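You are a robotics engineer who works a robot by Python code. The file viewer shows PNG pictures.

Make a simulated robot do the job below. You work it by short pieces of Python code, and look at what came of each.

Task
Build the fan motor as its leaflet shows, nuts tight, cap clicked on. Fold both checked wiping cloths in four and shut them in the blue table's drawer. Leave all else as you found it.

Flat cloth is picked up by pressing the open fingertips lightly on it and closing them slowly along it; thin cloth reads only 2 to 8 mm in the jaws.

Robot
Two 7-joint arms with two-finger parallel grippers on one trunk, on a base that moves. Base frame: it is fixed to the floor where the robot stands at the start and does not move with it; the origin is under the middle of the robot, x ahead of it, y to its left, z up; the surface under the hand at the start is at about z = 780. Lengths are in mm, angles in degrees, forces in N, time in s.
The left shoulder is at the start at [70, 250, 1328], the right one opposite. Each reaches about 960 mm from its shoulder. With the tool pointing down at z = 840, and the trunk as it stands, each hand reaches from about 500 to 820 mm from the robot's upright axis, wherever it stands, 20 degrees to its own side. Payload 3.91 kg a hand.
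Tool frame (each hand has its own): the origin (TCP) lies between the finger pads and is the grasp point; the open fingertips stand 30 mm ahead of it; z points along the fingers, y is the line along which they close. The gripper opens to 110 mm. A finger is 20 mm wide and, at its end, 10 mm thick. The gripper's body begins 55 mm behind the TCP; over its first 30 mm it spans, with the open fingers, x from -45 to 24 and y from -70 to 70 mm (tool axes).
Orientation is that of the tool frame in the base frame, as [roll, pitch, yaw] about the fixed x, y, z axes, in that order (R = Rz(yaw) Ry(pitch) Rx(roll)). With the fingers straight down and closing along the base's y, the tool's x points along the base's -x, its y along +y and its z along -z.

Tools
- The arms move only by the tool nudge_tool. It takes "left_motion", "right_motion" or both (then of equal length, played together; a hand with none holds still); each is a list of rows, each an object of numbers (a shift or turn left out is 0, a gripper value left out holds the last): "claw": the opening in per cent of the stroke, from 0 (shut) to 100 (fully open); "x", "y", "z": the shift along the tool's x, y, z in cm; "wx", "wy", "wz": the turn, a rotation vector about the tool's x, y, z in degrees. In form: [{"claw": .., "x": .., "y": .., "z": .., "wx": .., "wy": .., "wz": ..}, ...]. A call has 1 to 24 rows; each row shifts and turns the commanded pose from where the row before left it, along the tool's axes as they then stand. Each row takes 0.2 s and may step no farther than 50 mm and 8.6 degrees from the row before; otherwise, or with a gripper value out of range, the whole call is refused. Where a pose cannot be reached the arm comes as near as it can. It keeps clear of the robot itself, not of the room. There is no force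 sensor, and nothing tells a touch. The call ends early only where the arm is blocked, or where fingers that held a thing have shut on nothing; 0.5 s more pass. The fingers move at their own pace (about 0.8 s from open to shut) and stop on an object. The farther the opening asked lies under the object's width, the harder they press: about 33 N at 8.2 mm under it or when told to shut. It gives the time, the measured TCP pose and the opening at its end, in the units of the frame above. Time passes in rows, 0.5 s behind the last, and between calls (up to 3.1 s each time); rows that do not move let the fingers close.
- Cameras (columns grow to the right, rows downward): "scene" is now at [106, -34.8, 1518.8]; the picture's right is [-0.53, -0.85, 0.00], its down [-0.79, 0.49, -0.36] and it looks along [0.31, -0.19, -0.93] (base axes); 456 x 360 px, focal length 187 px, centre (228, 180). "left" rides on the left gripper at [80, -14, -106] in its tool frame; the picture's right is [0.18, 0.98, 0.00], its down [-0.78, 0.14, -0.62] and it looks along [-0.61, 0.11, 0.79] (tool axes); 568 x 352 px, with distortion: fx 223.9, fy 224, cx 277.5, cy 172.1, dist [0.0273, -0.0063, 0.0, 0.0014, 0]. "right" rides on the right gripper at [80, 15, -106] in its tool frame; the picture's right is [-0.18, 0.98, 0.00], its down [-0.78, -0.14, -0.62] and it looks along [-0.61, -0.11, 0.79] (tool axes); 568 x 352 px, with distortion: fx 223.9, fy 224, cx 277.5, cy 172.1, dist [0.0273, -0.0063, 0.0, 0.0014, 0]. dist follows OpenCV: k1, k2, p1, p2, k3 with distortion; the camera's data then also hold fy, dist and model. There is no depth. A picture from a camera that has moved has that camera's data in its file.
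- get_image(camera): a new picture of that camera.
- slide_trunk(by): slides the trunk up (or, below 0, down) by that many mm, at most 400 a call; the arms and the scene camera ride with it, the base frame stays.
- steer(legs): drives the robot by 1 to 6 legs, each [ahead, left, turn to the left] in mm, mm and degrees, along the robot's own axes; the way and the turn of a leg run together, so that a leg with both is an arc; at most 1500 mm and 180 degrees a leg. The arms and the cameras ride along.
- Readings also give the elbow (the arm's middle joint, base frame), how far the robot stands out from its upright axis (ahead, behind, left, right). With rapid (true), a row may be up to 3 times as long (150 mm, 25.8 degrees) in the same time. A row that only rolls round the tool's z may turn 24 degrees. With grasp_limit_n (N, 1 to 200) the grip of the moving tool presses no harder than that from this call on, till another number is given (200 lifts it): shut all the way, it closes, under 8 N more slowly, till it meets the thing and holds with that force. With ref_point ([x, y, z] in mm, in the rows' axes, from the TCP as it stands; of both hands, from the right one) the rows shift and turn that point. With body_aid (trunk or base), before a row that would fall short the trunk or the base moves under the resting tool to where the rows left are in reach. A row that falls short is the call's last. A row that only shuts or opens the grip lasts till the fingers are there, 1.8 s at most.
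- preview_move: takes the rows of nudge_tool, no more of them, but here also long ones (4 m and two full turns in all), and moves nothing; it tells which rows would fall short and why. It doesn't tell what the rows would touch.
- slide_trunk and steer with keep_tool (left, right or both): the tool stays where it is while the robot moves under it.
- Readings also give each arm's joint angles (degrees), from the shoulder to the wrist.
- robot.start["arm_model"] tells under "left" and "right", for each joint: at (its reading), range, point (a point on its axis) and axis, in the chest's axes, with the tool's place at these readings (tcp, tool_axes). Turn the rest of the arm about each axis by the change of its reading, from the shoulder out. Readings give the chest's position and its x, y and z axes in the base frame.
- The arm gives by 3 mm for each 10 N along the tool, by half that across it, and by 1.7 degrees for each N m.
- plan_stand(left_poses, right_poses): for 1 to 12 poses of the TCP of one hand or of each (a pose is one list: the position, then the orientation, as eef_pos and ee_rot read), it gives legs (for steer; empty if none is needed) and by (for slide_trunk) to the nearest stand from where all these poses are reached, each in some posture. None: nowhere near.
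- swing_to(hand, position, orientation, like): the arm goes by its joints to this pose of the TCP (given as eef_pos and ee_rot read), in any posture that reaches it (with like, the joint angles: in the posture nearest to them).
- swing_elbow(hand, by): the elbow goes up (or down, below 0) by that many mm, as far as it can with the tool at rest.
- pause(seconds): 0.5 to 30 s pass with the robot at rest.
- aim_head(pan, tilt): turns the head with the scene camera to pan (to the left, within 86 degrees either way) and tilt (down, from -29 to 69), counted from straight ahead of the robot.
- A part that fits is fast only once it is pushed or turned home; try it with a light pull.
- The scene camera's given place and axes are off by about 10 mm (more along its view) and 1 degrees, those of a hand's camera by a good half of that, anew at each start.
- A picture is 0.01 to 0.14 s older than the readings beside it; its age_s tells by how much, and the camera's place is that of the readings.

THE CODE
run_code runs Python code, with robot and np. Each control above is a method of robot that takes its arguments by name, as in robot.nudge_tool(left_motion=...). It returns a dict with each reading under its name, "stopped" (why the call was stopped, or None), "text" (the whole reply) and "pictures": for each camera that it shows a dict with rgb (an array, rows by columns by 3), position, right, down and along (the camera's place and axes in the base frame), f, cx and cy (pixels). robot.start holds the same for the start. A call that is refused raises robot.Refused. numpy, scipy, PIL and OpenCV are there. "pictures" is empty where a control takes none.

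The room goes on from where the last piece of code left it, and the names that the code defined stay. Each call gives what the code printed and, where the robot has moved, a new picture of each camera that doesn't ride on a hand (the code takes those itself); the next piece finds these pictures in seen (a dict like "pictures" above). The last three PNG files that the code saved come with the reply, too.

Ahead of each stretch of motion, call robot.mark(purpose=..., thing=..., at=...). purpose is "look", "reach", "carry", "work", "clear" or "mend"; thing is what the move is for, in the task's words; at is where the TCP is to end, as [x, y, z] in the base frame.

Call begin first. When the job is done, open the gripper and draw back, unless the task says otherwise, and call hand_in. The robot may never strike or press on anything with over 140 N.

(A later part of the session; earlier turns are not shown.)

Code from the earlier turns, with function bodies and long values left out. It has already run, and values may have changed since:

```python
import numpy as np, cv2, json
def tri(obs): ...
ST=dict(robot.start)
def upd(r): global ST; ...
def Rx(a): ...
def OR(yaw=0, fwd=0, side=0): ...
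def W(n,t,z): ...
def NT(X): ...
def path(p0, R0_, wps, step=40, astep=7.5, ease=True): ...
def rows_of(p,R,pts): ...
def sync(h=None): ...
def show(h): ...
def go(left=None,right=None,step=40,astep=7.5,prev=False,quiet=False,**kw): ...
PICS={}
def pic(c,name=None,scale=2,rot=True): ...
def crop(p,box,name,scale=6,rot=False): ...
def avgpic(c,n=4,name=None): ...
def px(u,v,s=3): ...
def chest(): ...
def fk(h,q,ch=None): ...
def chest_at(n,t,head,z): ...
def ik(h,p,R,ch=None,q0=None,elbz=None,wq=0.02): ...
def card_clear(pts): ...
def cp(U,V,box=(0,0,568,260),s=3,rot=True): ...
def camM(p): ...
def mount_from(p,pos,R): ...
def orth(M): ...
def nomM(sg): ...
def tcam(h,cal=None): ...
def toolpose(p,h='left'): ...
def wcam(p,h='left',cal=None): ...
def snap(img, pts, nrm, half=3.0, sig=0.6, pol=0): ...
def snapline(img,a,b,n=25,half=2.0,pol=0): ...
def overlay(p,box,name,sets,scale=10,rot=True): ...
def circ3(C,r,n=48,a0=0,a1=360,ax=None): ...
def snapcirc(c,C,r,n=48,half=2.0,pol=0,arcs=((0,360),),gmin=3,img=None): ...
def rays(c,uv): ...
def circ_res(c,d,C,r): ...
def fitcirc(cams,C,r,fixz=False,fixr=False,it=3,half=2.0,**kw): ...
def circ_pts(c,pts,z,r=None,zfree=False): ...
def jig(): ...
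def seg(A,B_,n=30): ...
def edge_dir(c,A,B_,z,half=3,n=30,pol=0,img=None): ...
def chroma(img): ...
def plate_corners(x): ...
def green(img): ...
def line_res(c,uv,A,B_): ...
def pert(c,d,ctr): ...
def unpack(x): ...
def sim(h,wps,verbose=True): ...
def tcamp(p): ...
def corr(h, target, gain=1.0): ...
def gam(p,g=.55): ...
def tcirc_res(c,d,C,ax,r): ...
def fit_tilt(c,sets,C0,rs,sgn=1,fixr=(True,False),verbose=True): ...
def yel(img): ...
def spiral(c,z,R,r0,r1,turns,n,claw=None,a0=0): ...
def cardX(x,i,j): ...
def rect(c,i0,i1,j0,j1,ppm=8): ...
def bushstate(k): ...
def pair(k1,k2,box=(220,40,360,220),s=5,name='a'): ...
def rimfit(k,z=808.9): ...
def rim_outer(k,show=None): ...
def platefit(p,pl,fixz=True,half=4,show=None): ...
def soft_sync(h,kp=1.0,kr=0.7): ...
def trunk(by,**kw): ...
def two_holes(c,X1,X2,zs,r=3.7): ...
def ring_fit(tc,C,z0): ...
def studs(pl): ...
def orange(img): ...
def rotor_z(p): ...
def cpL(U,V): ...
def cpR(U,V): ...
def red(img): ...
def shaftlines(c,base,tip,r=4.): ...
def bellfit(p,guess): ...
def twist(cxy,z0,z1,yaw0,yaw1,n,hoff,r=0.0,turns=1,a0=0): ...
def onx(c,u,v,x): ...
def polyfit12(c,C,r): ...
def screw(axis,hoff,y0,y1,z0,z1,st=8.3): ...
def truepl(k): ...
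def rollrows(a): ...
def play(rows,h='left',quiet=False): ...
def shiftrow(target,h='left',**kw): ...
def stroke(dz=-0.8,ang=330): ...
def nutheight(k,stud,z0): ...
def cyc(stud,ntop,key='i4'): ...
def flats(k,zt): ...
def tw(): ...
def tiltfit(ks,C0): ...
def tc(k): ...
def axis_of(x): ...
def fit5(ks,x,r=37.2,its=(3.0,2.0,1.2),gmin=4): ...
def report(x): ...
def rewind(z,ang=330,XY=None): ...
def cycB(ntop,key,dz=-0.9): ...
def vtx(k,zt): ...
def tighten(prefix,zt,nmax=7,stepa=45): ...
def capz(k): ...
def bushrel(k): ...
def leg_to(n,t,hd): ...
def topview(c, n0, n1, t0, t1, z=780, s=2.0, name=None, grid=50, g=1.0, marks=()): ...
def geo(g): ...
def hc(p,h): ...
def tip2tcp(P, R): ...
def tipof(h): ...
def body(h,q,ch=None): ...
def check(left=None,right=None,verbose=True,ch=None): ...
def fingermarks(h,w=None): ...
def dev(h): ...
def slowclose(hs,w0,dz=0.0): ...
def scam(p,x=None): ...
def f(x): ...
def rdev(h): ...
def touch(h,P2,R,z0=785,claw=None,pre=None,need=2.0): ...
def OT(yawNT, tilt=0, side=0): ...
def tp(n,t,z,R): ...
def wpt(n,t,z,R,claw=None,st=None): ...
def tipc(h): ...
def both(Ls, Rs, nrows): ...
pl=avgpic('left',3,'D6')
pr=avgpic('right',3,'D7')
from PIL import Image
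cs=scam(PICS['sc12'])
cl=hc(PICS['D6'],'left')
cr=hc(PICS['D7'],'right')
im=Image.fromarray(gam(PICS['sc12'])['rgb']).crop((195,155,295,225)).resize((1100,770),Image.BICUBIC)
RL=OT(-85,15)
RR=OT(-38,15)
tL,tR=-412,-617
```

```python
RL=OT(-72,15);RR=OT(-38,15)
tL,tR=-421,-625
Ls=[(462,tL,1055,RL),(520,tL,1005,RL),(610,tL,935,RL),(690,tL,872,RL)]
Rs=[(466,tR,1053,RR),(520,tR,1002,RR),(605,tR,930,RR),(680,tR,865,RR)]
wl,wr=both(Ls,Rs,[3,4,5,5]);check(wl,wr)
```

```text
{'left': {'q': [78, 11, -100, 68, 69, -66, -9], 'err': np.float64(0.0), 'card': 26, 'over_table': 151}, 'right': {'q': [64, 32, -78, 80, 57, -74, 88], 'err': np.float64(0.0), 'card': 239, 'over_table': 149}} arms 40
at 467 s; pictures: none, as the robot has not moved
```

```python
robot.mark(purpose='work',thing='beige checked cloth: lay it flat for the first fold',at=list(map(float,wl[-1][0])))
go(left=wl,right=wr,astep=8.5)
print(ST['left_grip_width'],ST['right_grip_width'])
p=avgpic('scene',4,'sc13');cs=scam(p)
topview(cs,380,860,-700,-250,782,2.2,'a',g=0.7)
pl=avgpic('left',3,'D8'); pr=avgpic('right',3,'D9')
Image.fromarray(np.vstack([gam(pl)['rgb'],gam(pr)['rgb']]).astype(np.uint8)).resize((1136,1408),Image.BICUBIC).save('b.png')
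```

```text
left pos [ 769.3 -232.3  903.9] NT [ 680.7 -427.1  903.9] rpy [166.2, 5.5, 122.0] w 2.2 | meas-cmd [ 0.3 -6.2  2.3] [-1.  -0.1 -0.8] q [78.2, 12.1, -100.2, 69.8, 69.8, -65.9, -8.7] elb [446.0, -9.0, 1194.1]
right pos [ 809.6 -419.4  897.5] NT [ 670.2 -618.2  897.5] rpy [170.0, 11.2, 156.5] w 2.2 | meas-cmd [-3.6  6.1  2.9] [0.8 0.3 0.3] q [63.8, 31.8, -78.1, 82.0, 57.1, -74.1, 89.1] elb [582.0, -759.0, 1126.9]
2.2 2.2
at 471 s; pictures: scene, a.png, b.png
```

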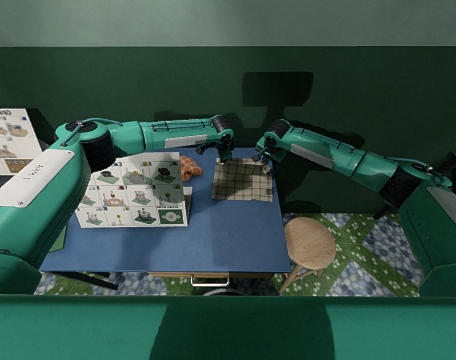

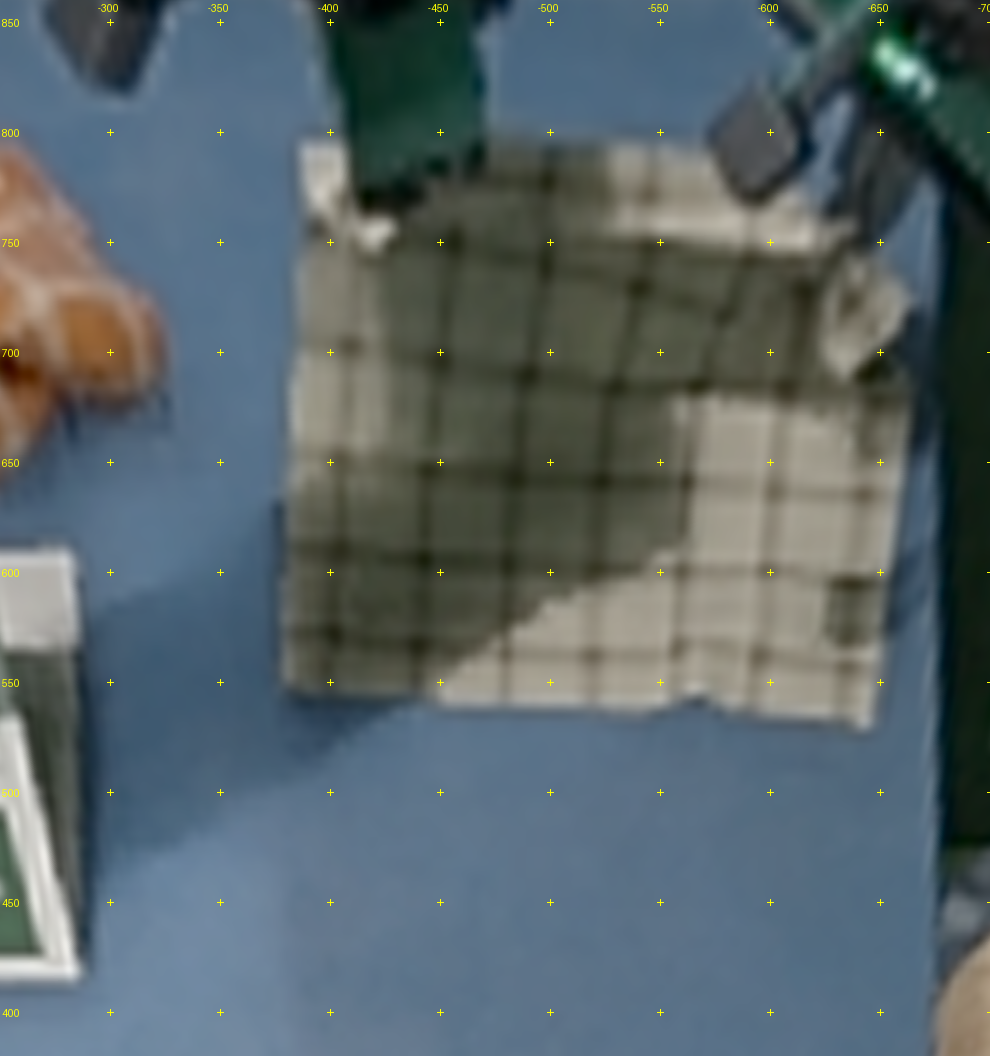

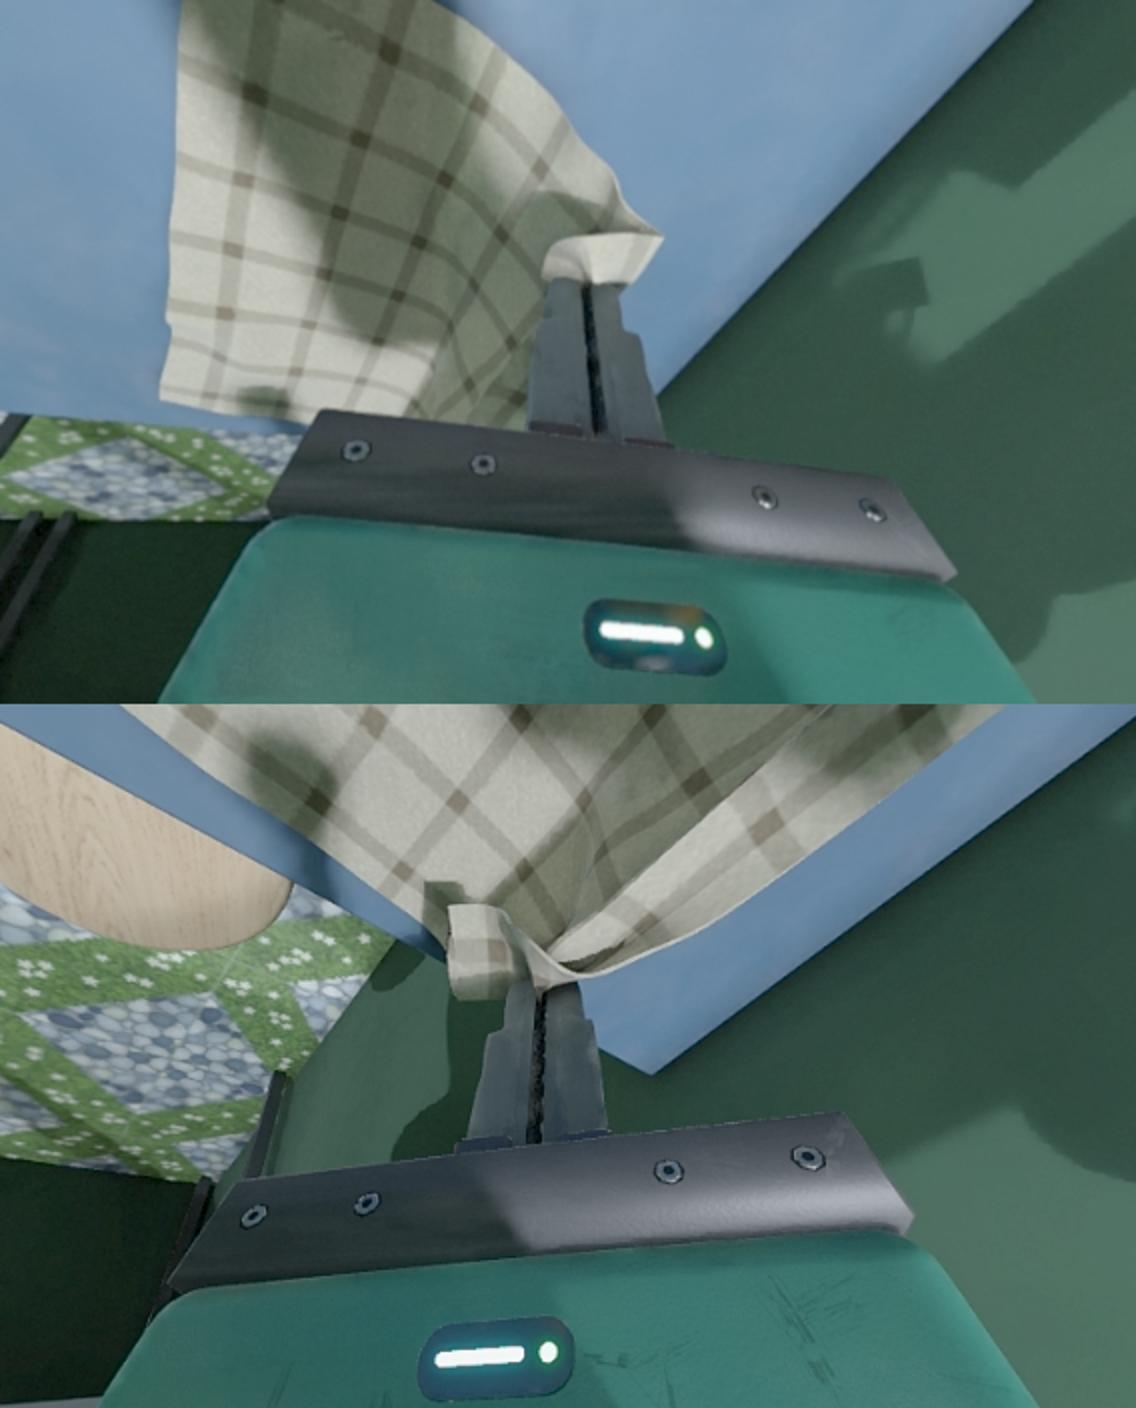

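```python
cl=hc(PICS['D8'],'left');cr=hc(PICS['D9'],'right')
a=topview(cl,480,780,-700,-340,781,2.2,None,g=0.7);b=topview(cr,480,780,-700,-340,781,2.2,None,g=0.7)
Image.fromarray(np.hstack([np.array(a),np.array(b)])).save('a.png')
Image.fromarray(gam(PICS['sc13'])['rgb']).crop((200,140,290,210)).resize((1170,910),Image.BICUBIC).save('b.png')
Image.fromarray(gam(PICS['D9'])['rgb']).crop((40,0,520,180)).resize((1440,540),Image.BICUBIC).save('c.png')
print(NT(tipof('left')),NT(tipof('right')))
```

```text
[ 685.9 -418.7  873.4] [ 670.9 -611.9  866.1]
at 471 s; pictures: a.png, b.png, c.png
```

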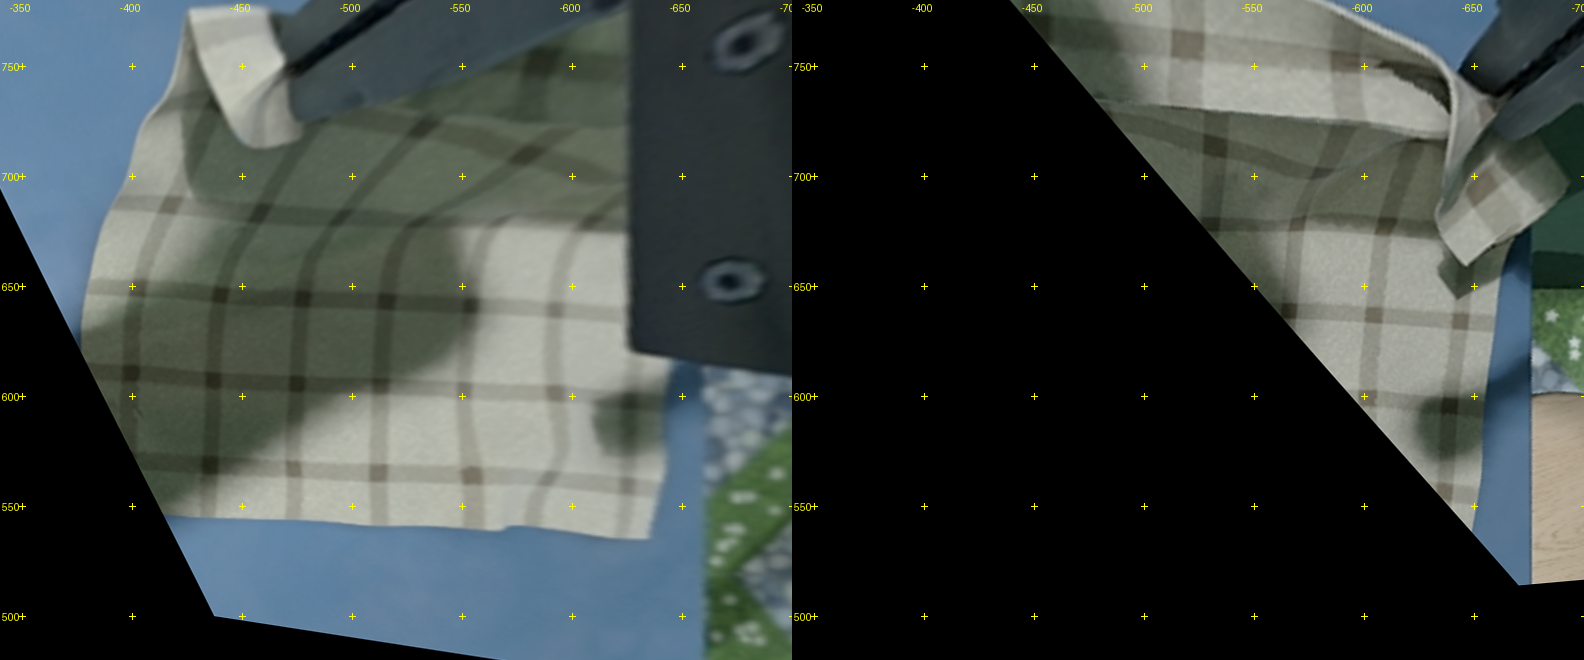

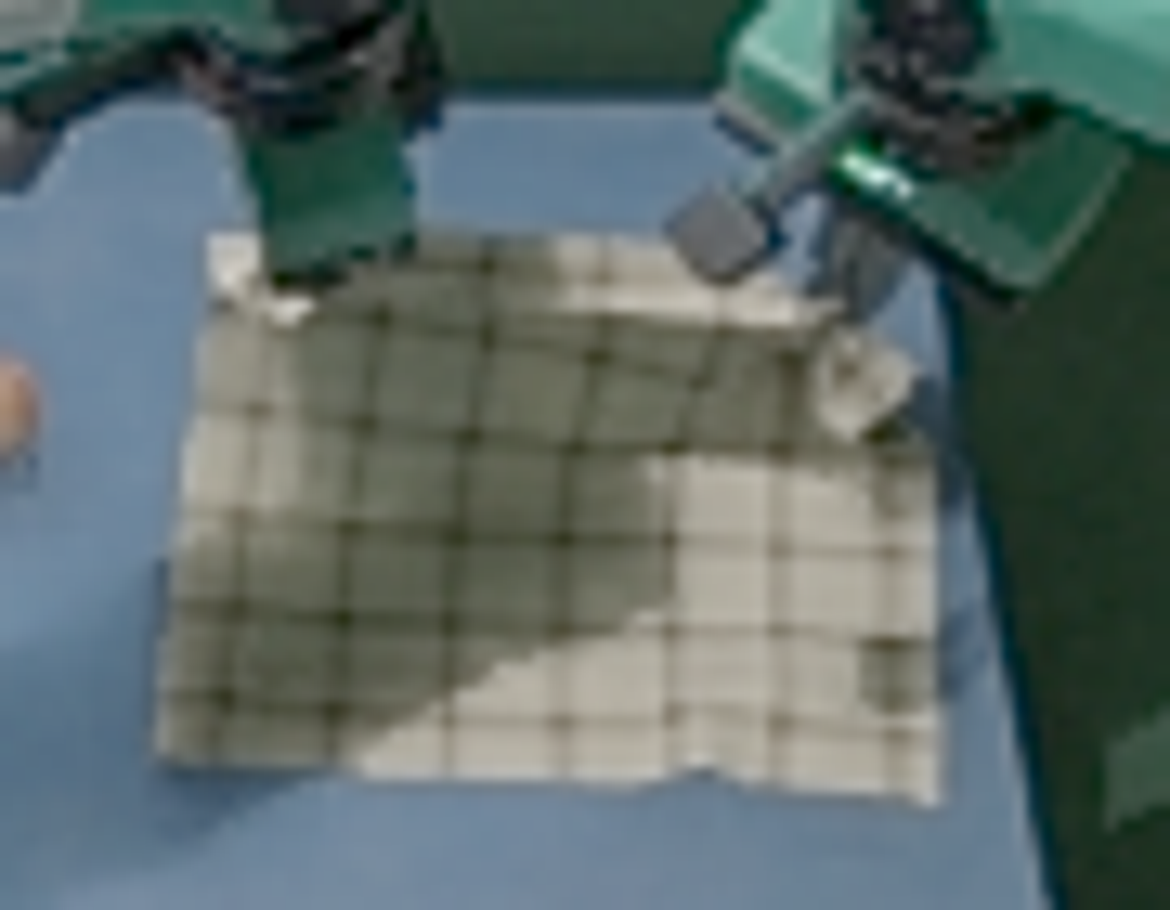

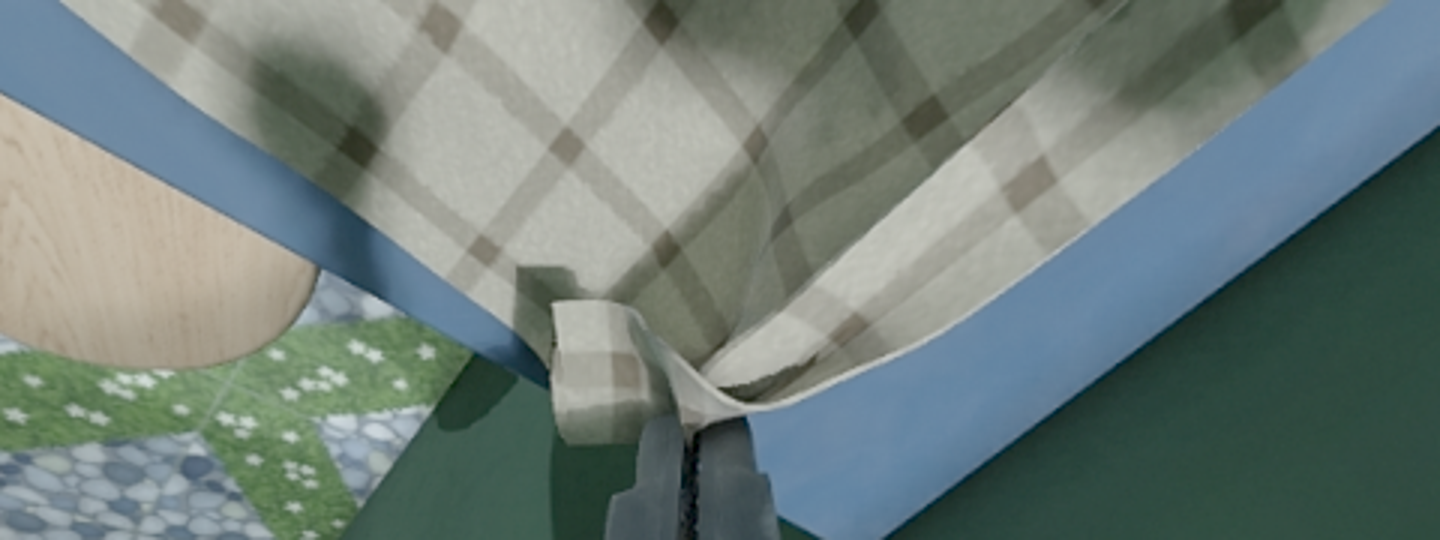

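```python
Ls=[(657,-418,853,OT(-80,20,3)),(622,-417,836,OT(-92,27,7)),(596,-416,814,OT(-103,33,10))]
Rs=[(643,-607,850,OT(-36,20,0)),(609,-606,834,OT(-33,27,2)),(585,-605,813,OT(-30,33,3))]
wl,wr=both(Ls,Rs,[3,3,3]);check(wl,wr)
Ls2=Ls+[(579,-416,791,OT(-108,36,10))];Rs2=Rs+[(568,-605,791,OT(-30,36,3))]
w1,w2=both(Ls2,Rs2,[3,3,3,3]);check(w1,w2)
```

```text
{'left': {'q': [78, 11, -119, 90, 41, -71, -5], 'err': np.float64(0.0), 'card': 27, 'over_table': 63}, 'right': {'q': [52, 40, -84, 104, 25, -64, 107], 'err': np.float64(0.0), 'card': 223, 'over_table': 78}} arms 47
{'left': {'q': [77, 9, -123, 91, 35, -71, -4], 'err': np.float64(0.0), 'card': 27, 'over_table': 36}, 'right': {'q': [48, 41, -85, 104, 17, -63, 111], 'err': np.float64(0.0), 'card': 223, 'over_table': 52}} arms 47
at 471 s; pictures: none, as the robot has not moved
```

```python
robot.mark(purpose='work',thing='beige checked cloth: first fold',at=list(map(float,w1[-1][0])))
go(left=wl,right=wr,astep=8.5)
def look(tag,box=(480,780,-700,-340),z=781,s=2.2,hands=('left','right')):
    p=avgpic('scene',4,tag+'s');topview(scam(p),*box,z+1,s,'a',g=0.7)
    ims=[gam(avgpic(h,3,tag+h[0]))['rgb'] for h in hands]
    if ims: Image.fromarray(np.vstack(ims).astype(np.uint8)).resize((1136,704*len(ims)),Image.BICUBIC).save('b.png')
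look('F1')
```

```text
left pos [ 669.2 -256.6  841.9] NT [ 577.8 -424.1  841.9] rpy [149.7, -16.2, 93.6] w 2.2 | meas-cmd [-0.5 -3.9  2.6] [-0.7  0.  -0.3] q [78.5, 10.9, -118.6, 90.5, 40.6, -70.5, -4.7] elb [448.0, -15.1, 1190.9]
right pos [ 705.3 -431.8  841.7] NT [ 566.4 -602.6  841.7] rpy [158.8, 26.3, 159.5] w 2.0 | meas-cmd [-2.9  3.1  3.1] [ 0.4 -0.   0.2] q [51.8, 40.2, -84.1, 104.2, 24.8, -65.0, 107.1] elb [533.1, -823.3, 1084.1]
at 474 s; pictures: scene, a.png, b.png
```

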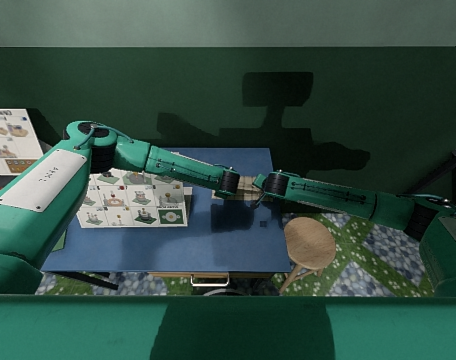

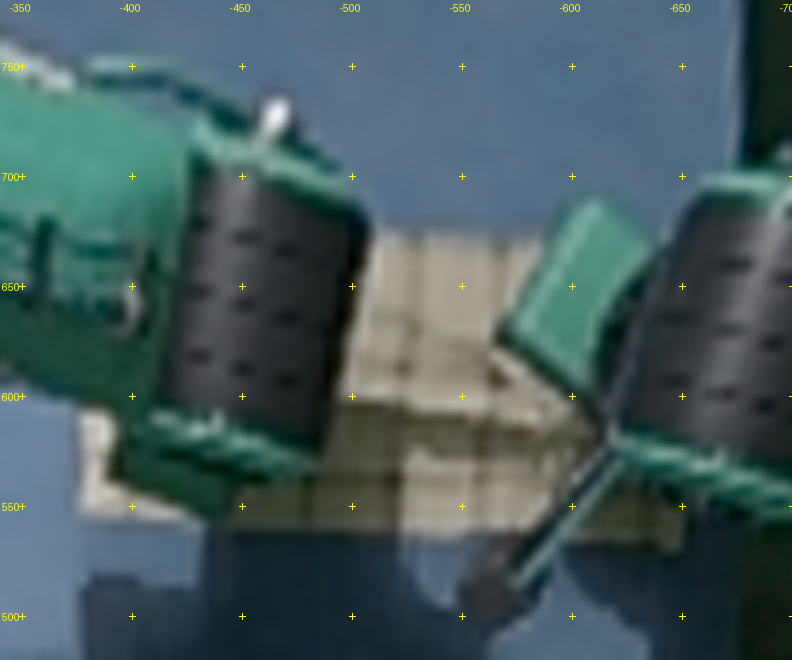

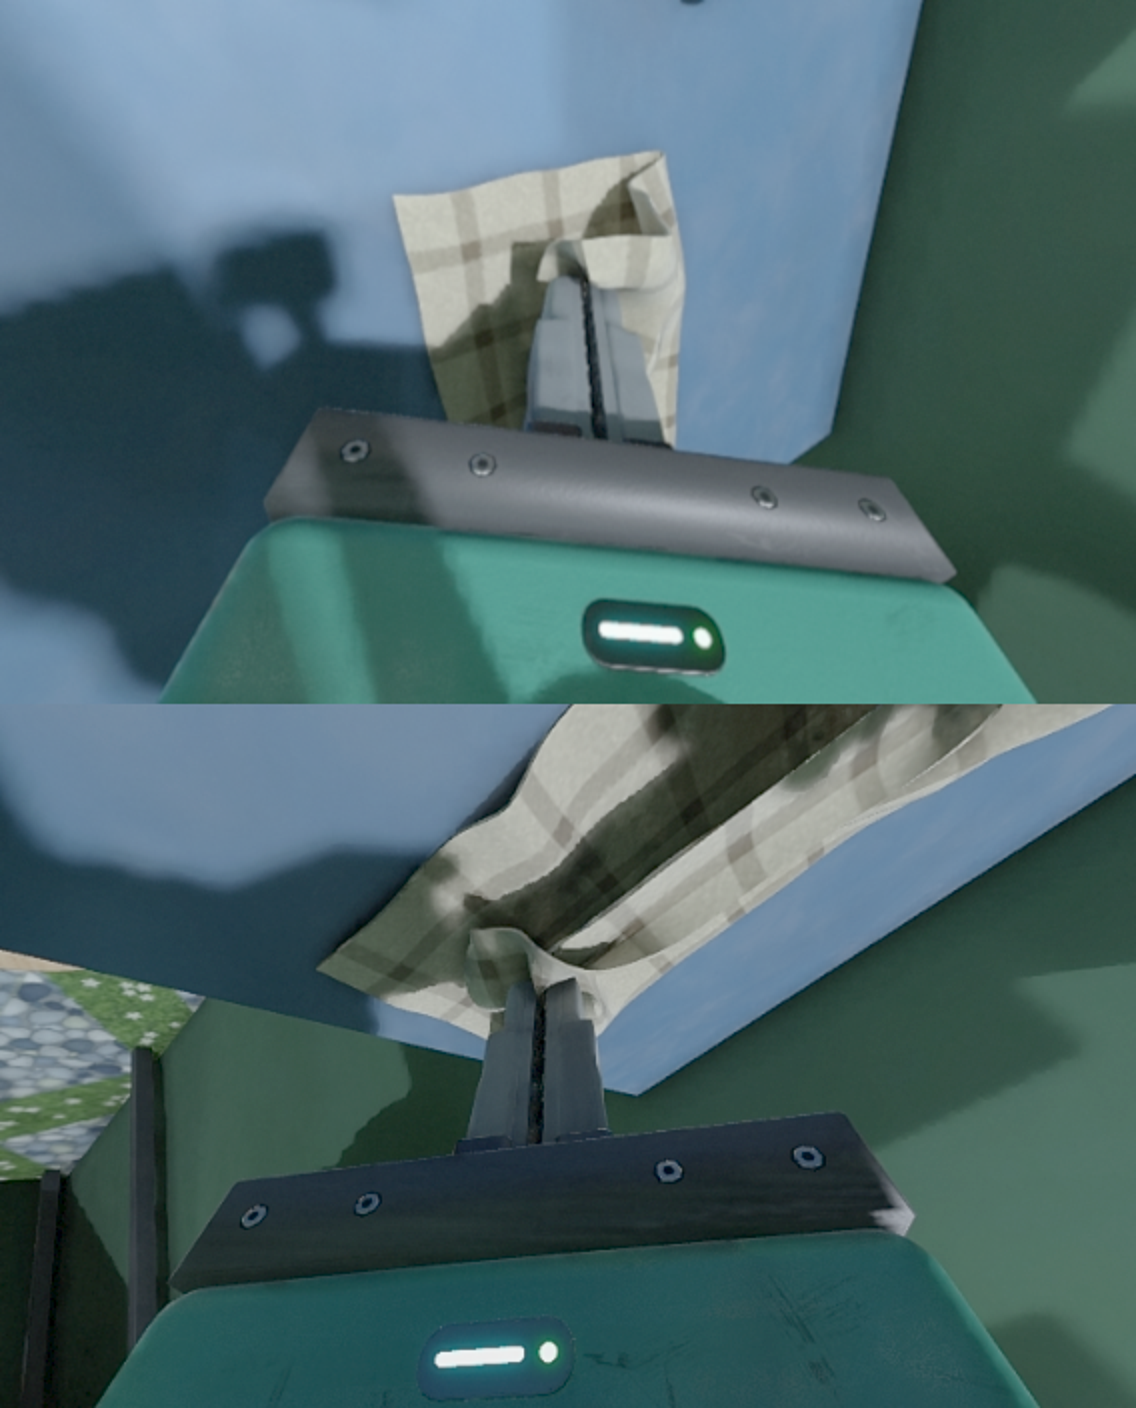

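```python
RL=OT(-108,36,10);RR=OT(-30,36,3)
wl,wr=both([(578,-418,797,RL)],[(566,-604,797,RR)],[3])
go(left=wl,right=wr,astep=8.5,quiet=True)
robot.mark(purpose='clear',thing='beige checked cloth',at=list(map(float,tp(500,-430,900,RL))))
upd(robot.nudge_tool(left_motion=[{'claw':16}],right_motion=[{'claw':16}]))
wl,wr=both([(562,-420,822,RL),(505,-420,885,OT(-90,25,5))],[(550,-604,822,RR),(520,-640,885,OT(-45,25,0))],[2,4]);check(wl,wr)
go(left=wl,right=wr,astep=8.5)
look('F2')
```

```text
{'left': {'q': [80, 18, -110, 108, 48, -80, 10], 'err': np.float64(0.0), 'card': 39, 'over_table': 54}, 'right': {'q': [54, 48, -79, 118, 38, -78, 117], 'err': np.float64(0.0), 'card': 237, 'over_table': 71}} arms 43
left pos [ 585.5 -276.   913.5] NT [ 491.9 -420.7  913.5] rpy [155.1, -4.8, 105.2] w 17.2 | meas-cmd [-0.6  1.6  0.9] [-0.2  0.  -0.1] q [80.8, 18.1, -110.5, 109.3, 48.2, -79.5, 10.6] elb [429.0, 28.9, 1211.2]
right pos [ 656.2 -483.1  914.6] NT [ 505.5 -639.1  914.6] rpy [161.6, 17.6, 147.7] w 18.0 | meas-cmd [-1.8  0.4  1.9] [ 0.  -0.3  0.3] q [53.5, 48.2, -78.5, 119.1, 37.1, -78.8, 117.0] elb [521.9, -871.0, 1114.9]
at 478 s; pictures: scene, a.png, b.png
```

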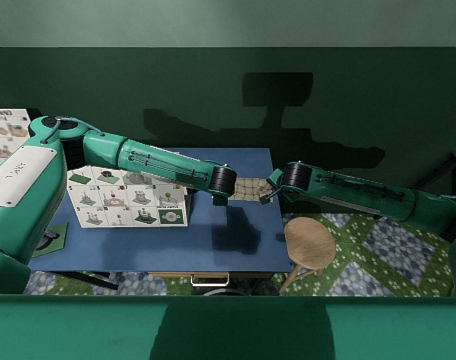

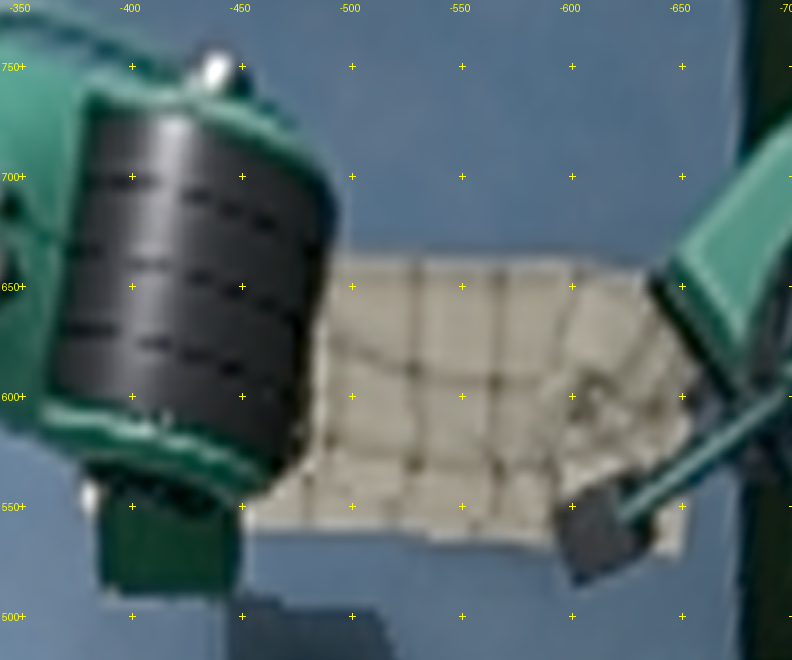

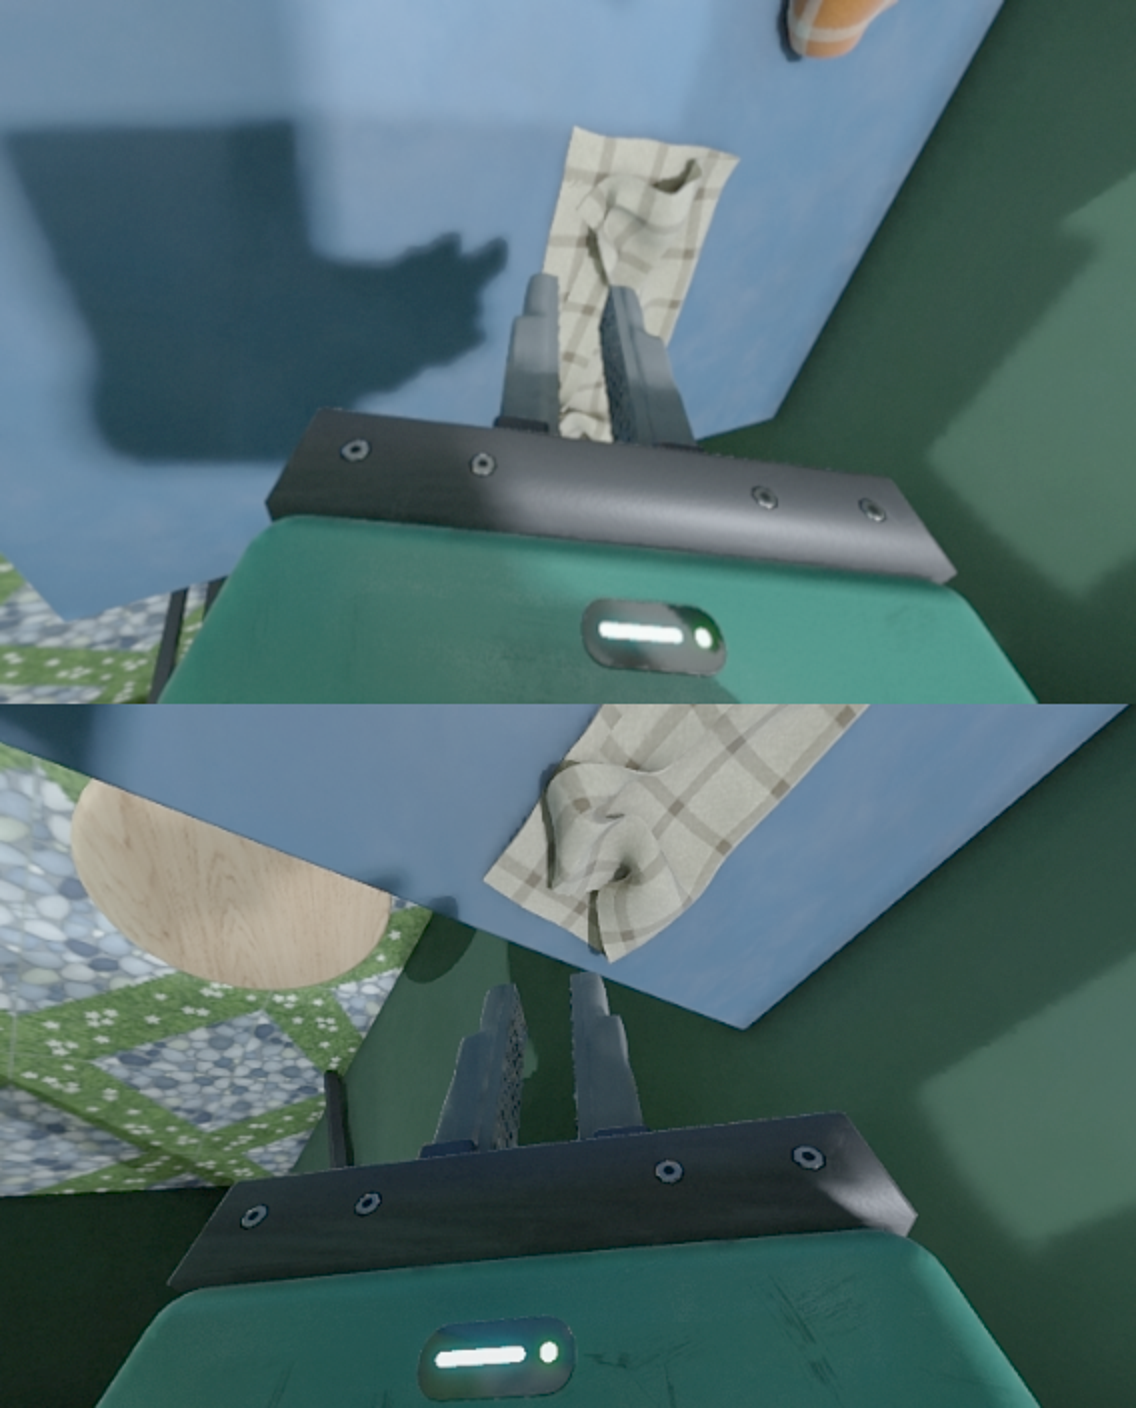

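```python
cl=hc(PICS['F2l'],'left');cr=hc(PICS['F2r'],'right')
a=topview(cl,500,700,-540,-350,786,4,None,grid=25,g=1.3);b=topview(cr,500,700,-690,-500,786,4,None,grid=25,g=1.3)
Image.fromarray(np.hstack([np.array(a),np.array(b)])).save('a.png')
A=Image.fromarray(PICS['F2l']['rgb']).crop((260,50,380,170)).resize((780,780),Image.BICUBIC)
B=Image.fromarray(PICS['F2r']['rgb']).crop((230,5,360,135)).resize((780,780),Image.BICUBIC)
from PIL import ImageOps
Image.fromarray(np.hstack([np.array(ImageOps.autocontrast(A,preserve_tone=True)),np.array(ImageOps.autocontrast(B,preserve_tone=True))])).save('b.png')
```

```text
at 478 s; pictures: a.png, b.png
```

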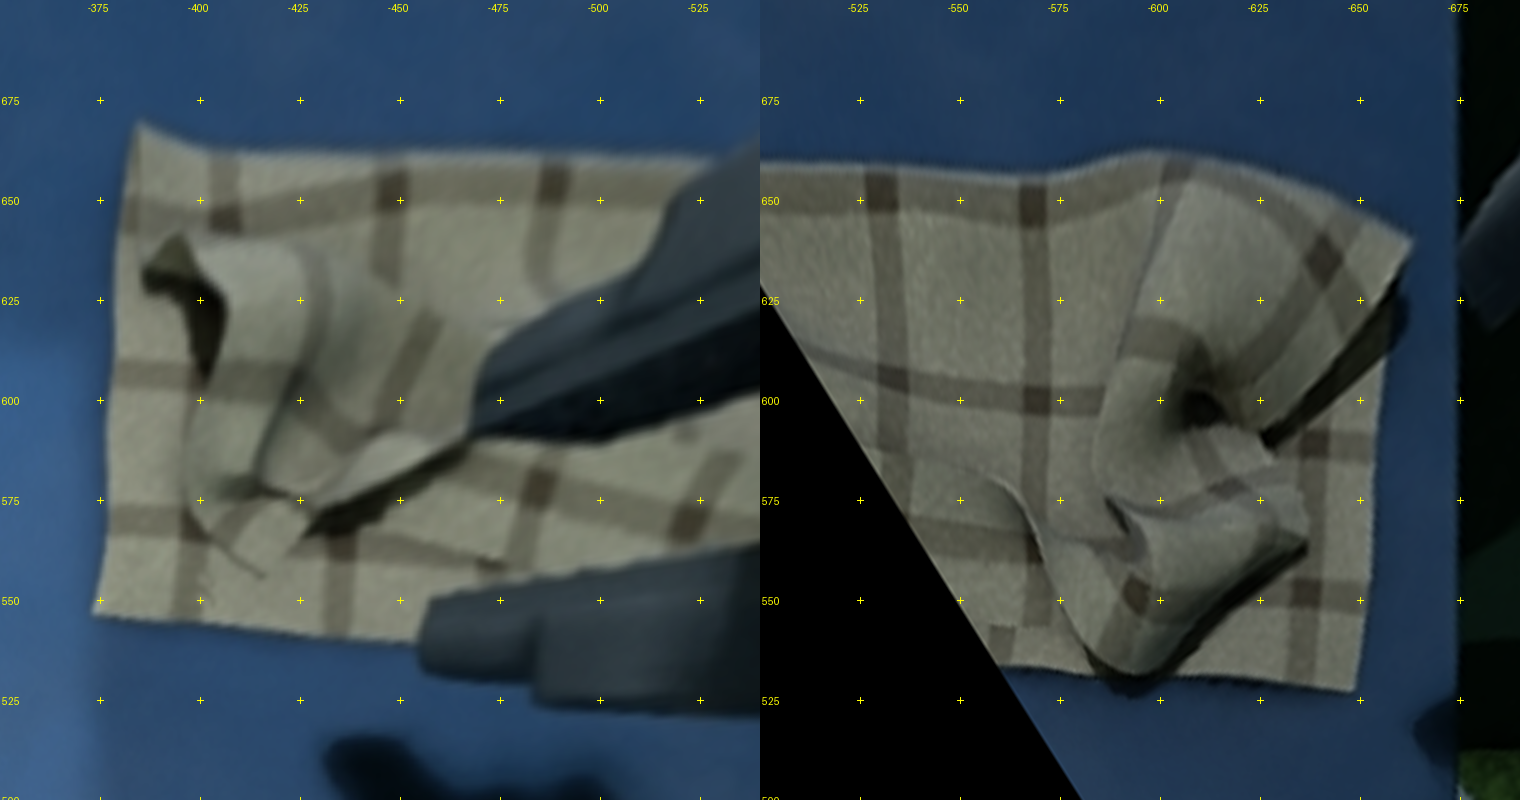

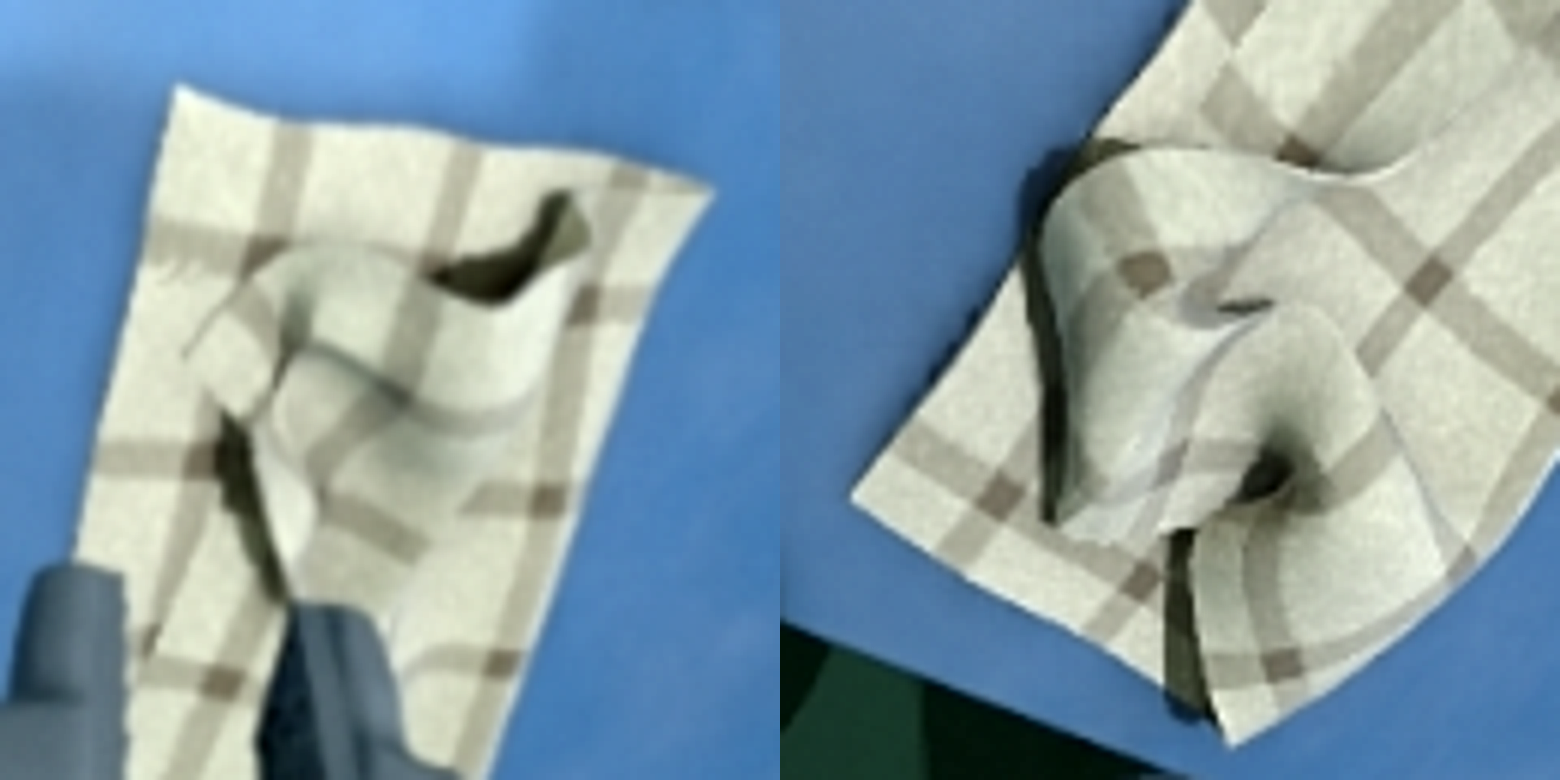

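```python
RL=OT(-138,0,0);RR=OT(-45,0,0)
wl,wr=both([(560,-428,862,OT(-112,10,2),40),(597,-438,828,RL,50)],[(548,-618,862,OT(-45,12,0),30),(580,-598,828,RR,40)],[4,4]);check(wl,wr)
```

```text
{'left': {'q': [77, 10, -106, 71, 83, -69, -74], 'err': np.float64(0.0), 'card': 27, 'over_table': 121}, 'right': {'q': [58, 31, -77, 86, 63, -84, 98], 'err': np.float64(0.0), 'card': 205, 'over_table': 121}} arms 23
at 478 s; pictures: none, as the robot has not moved
```

```python
wl,wr=both([(555,-422,866,OT(-112,10,2),40),(588,-420,835,RL,50)],[(548,-620,862,OT(-45,12,0),30),(578,-602,832,RR,40)],[4,4]);check(wl,wr)
robot.mark(purpose='reach',thing='beige checked cloth: rumpled corners of the upper layer',at=list(map(float,wr[-1][0])))
go(left=wl,right=wr,astep=8.5)
def ac(rgb): return np.array(ImageOps.autocontrast(Image.fromarray(rgb),cutoff=0.5,preserve_tone=True))
def hv(keys,box=(170,20,420,200),s=4,name='b',vert=True):
    ims=[np.array(Image.fromarray(gam(PICS[k])['rgb']).crop(box).resize(((box[2]-box[0])*s,(box[3]-box[1])*s),Image.BICUBIC)) for k in keys]
    Image.fromarray((np.vstack if vert else np.hstack)(ims)).save(name+'.png')
avgpic('left',3,'F3l');avgpic('right',3,'F3r');hv(['F3l','F3r'])
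cl=hc(PICS['F3l'],'left');cr=hc(PICS['F3r'],'right')
a=topview(cl,500,700,-540,-350,786,4,None,grid=25,g=0.9);b=topview(cr,500,700,-690,-500,786,4,None,grid=25,g=0.9)
Image.fromarray(np.hstack([np.array(a),np.array(b)])).save('a.png')
```

```text
{'left': {'q': [78, 14, -107, 76, 83, -69, -73], 'err': np.float64(0.0), 'card': 22, 'over_table': 128}, 'right': {'q': [58, 32, -77, 87, 63, -84, 98], 'err': np.float64(0.0), 'card': 209, 'over_table': 125}} arms 45
left pos [ 677.5 -249.2  865.5] NT [ 587.7 -419.1  865.5] rpy [-179.9, 0.2, 57.4] w 50.2 | meas-cmd [-0.5  0.8 -0.1] [-0.1  0.2  0.1] q [79.5, 13.9, -108.1, 77.4, 83.9, -67.7, -71.7] elb [441.8, 3.0, 1201.1]
right pos [ 715.9 -427.6  864.1] NT [ 577.7 -601.4  864.1] rpy [179.8, -0.1, 150.4] w 40.0 | meas-cmd [-0.5  0.5  1.5] [ 0.2 -0.   0.1] q [57.9, 32.3, -76.1, 88.5, 63.1, -84.8, 99.1] elb [565.1, -768.0, 1098.1]
at 480 s; pictures: scene, b.png, a.png
```

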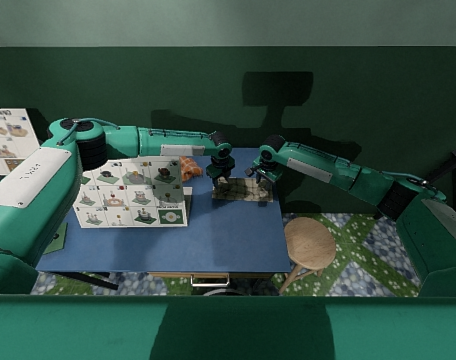

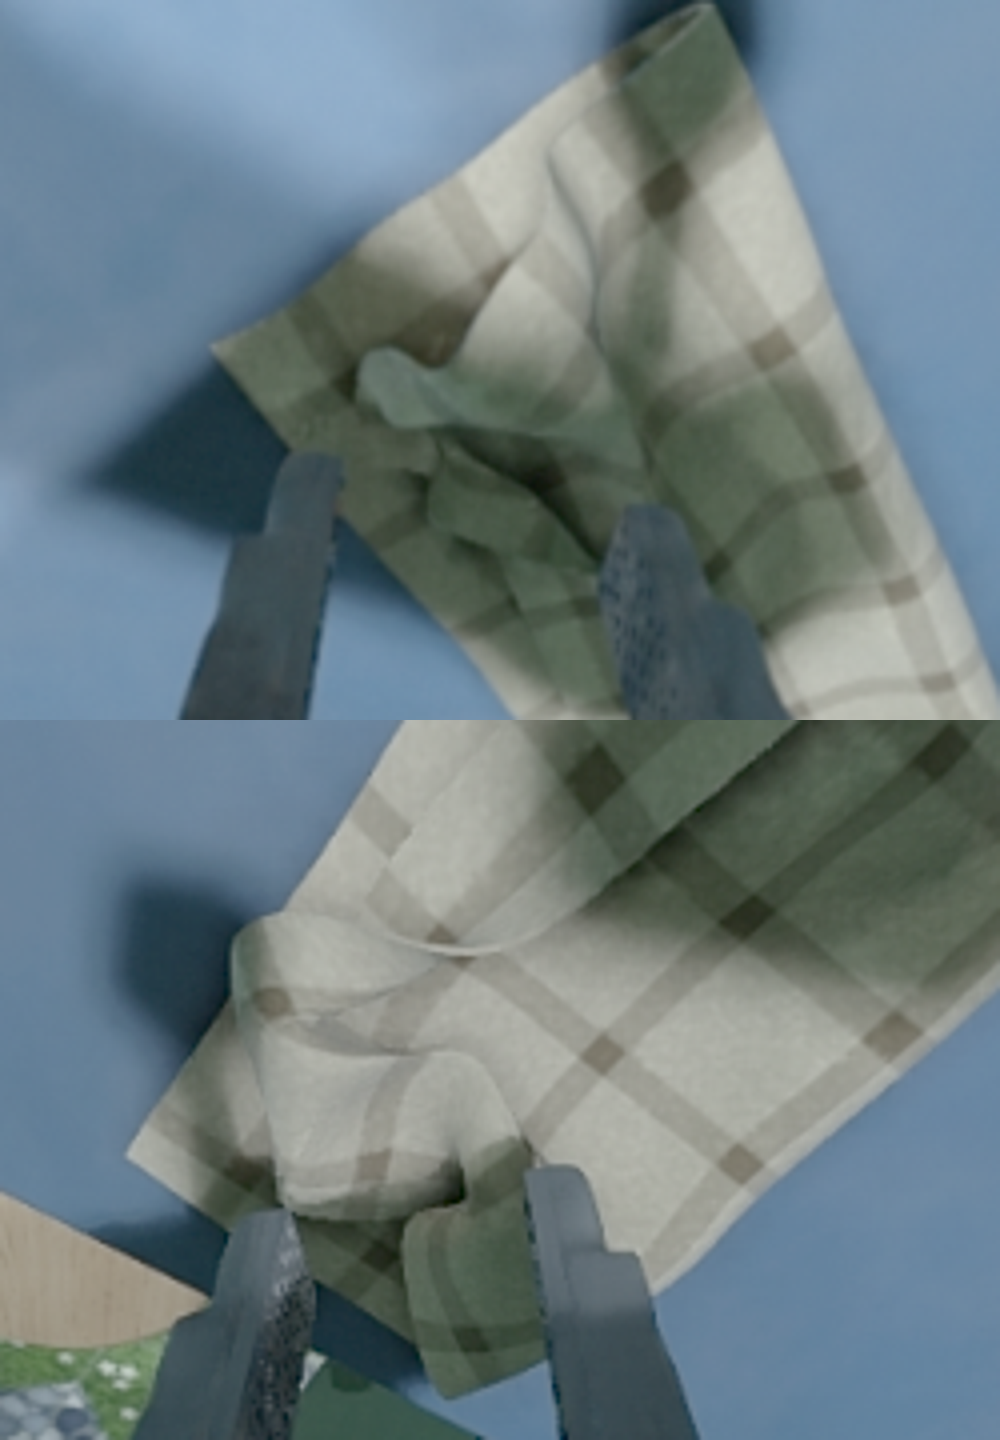

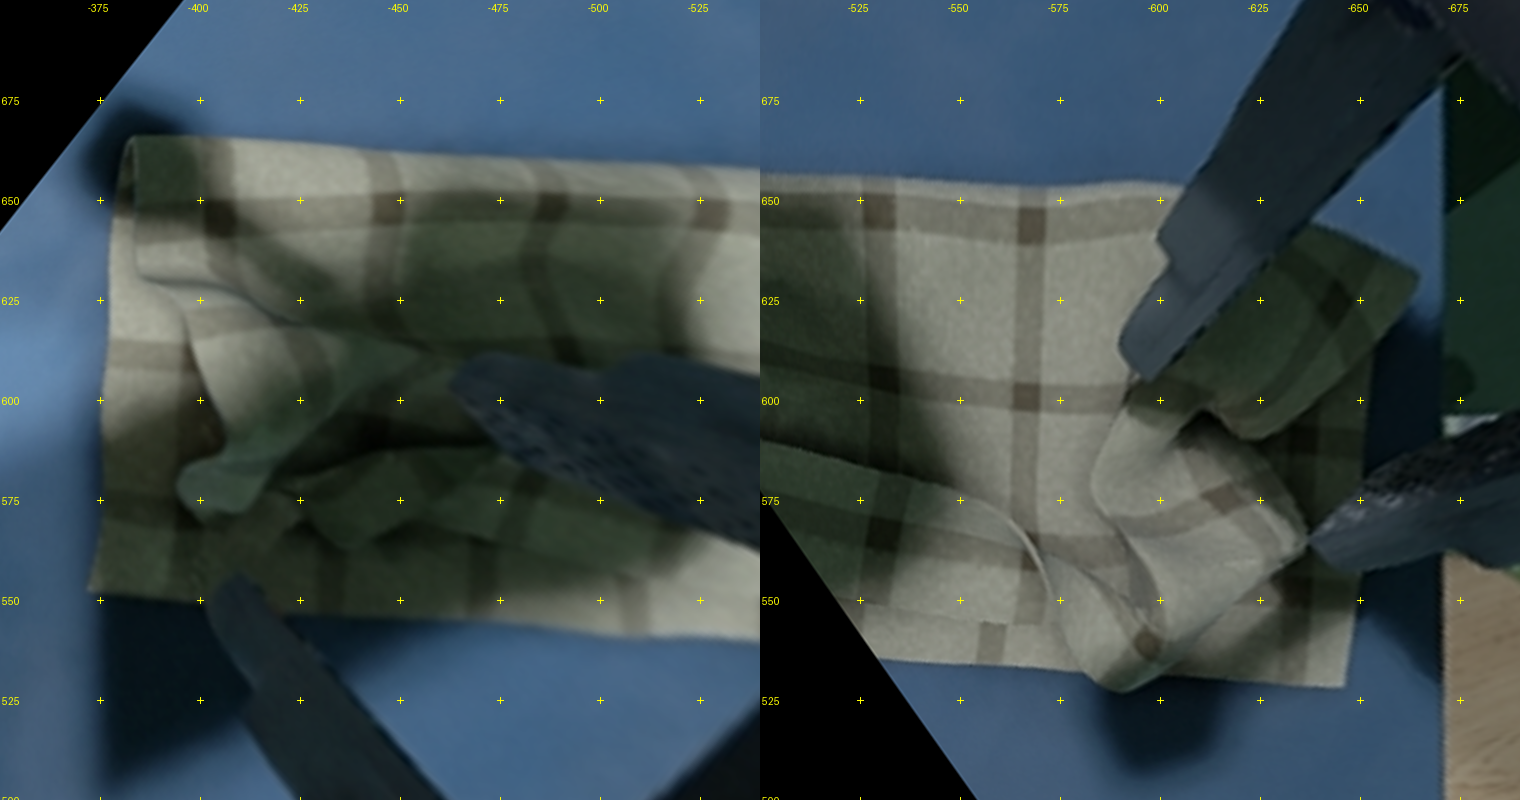

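```python
c2=hc(PICS['F2r'],'right');c3=hc(PICS['F3r'],'right')
f2=lambda x,y:((x-780)/6+230-0.42,y/6+5-0.42);f3=lambda x,y:(x/4+170-0.38,(y-720)/4+20-0.38)
for nm,a,b in [('cross6',(1293,150),(440,938)),('cross5',(1428,278),(600,1053)),('flapcross',(1145,272),(272,1000)),('corner low',(852,497),(127,1155)),('fold end',(1232,745),(447,1398)),('cross r',(1283,665),(470,1340)),('cross hump',(1180,460),(378,1165)),('roll end',(1055,522),(285,1205)),('low cross',(997,497),(245,1172))]:
    X,res=tri([(c2,*f2(*a)),(c3,*f3(*b))]);print(nm,NT(X),res)
A=Image.fromarray(ac(PICS['F3r']['rgb'][20:200,190:380])).resize((1330,1260),Image.LANCZOS);A.save('a.png')
A=Image.fromarray(ac(gam(PICS['F3l'])['rgb'][20:200,210:400])).resize((1330,1260),Image.LANCZOS);A.save('b.png')
```

```text
cross6 [ 559.4 -567.5  788.5] [array([ 0.2, -0.9]), array([-0.2,  1. ])]
cross5 [ 601.9 -568.1  782.7] [array([ 0.3, -0.9]), array([-0.3,  1. ])]
flapcross [ 538.1 -590.5  805.3] [array([ 0.2, -1.4]), array([-0.3,  1.5])]
corner low [ 528.9 -648.4  782.8] [array([-0. , -0.9]), array([-0.1,  0.9])]
fold end [ 624.6 -655.7  798.9] [array([-0. , -0.7]), array([-0.1,  0.9])]
cross r [ 615.3 -633.6  804. ] [array([-0. , -0.6]), array([-0.1,  0.8])]
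cross hump [ 575.6 -613.9  789.9] [array([ 0.1, -0.7]), array([-0.1,  0.7])]
roll end [ 563.9 -635.7  786.8] [array([-0. ,  0.1]), array([ 0. , -0.1])]
low cross [ 553.1 -637.1  782.2] [array([ 0. , -0.9]), array([-0.1,  1. ])]
at 480 s; pictures: a.png, b.png
```

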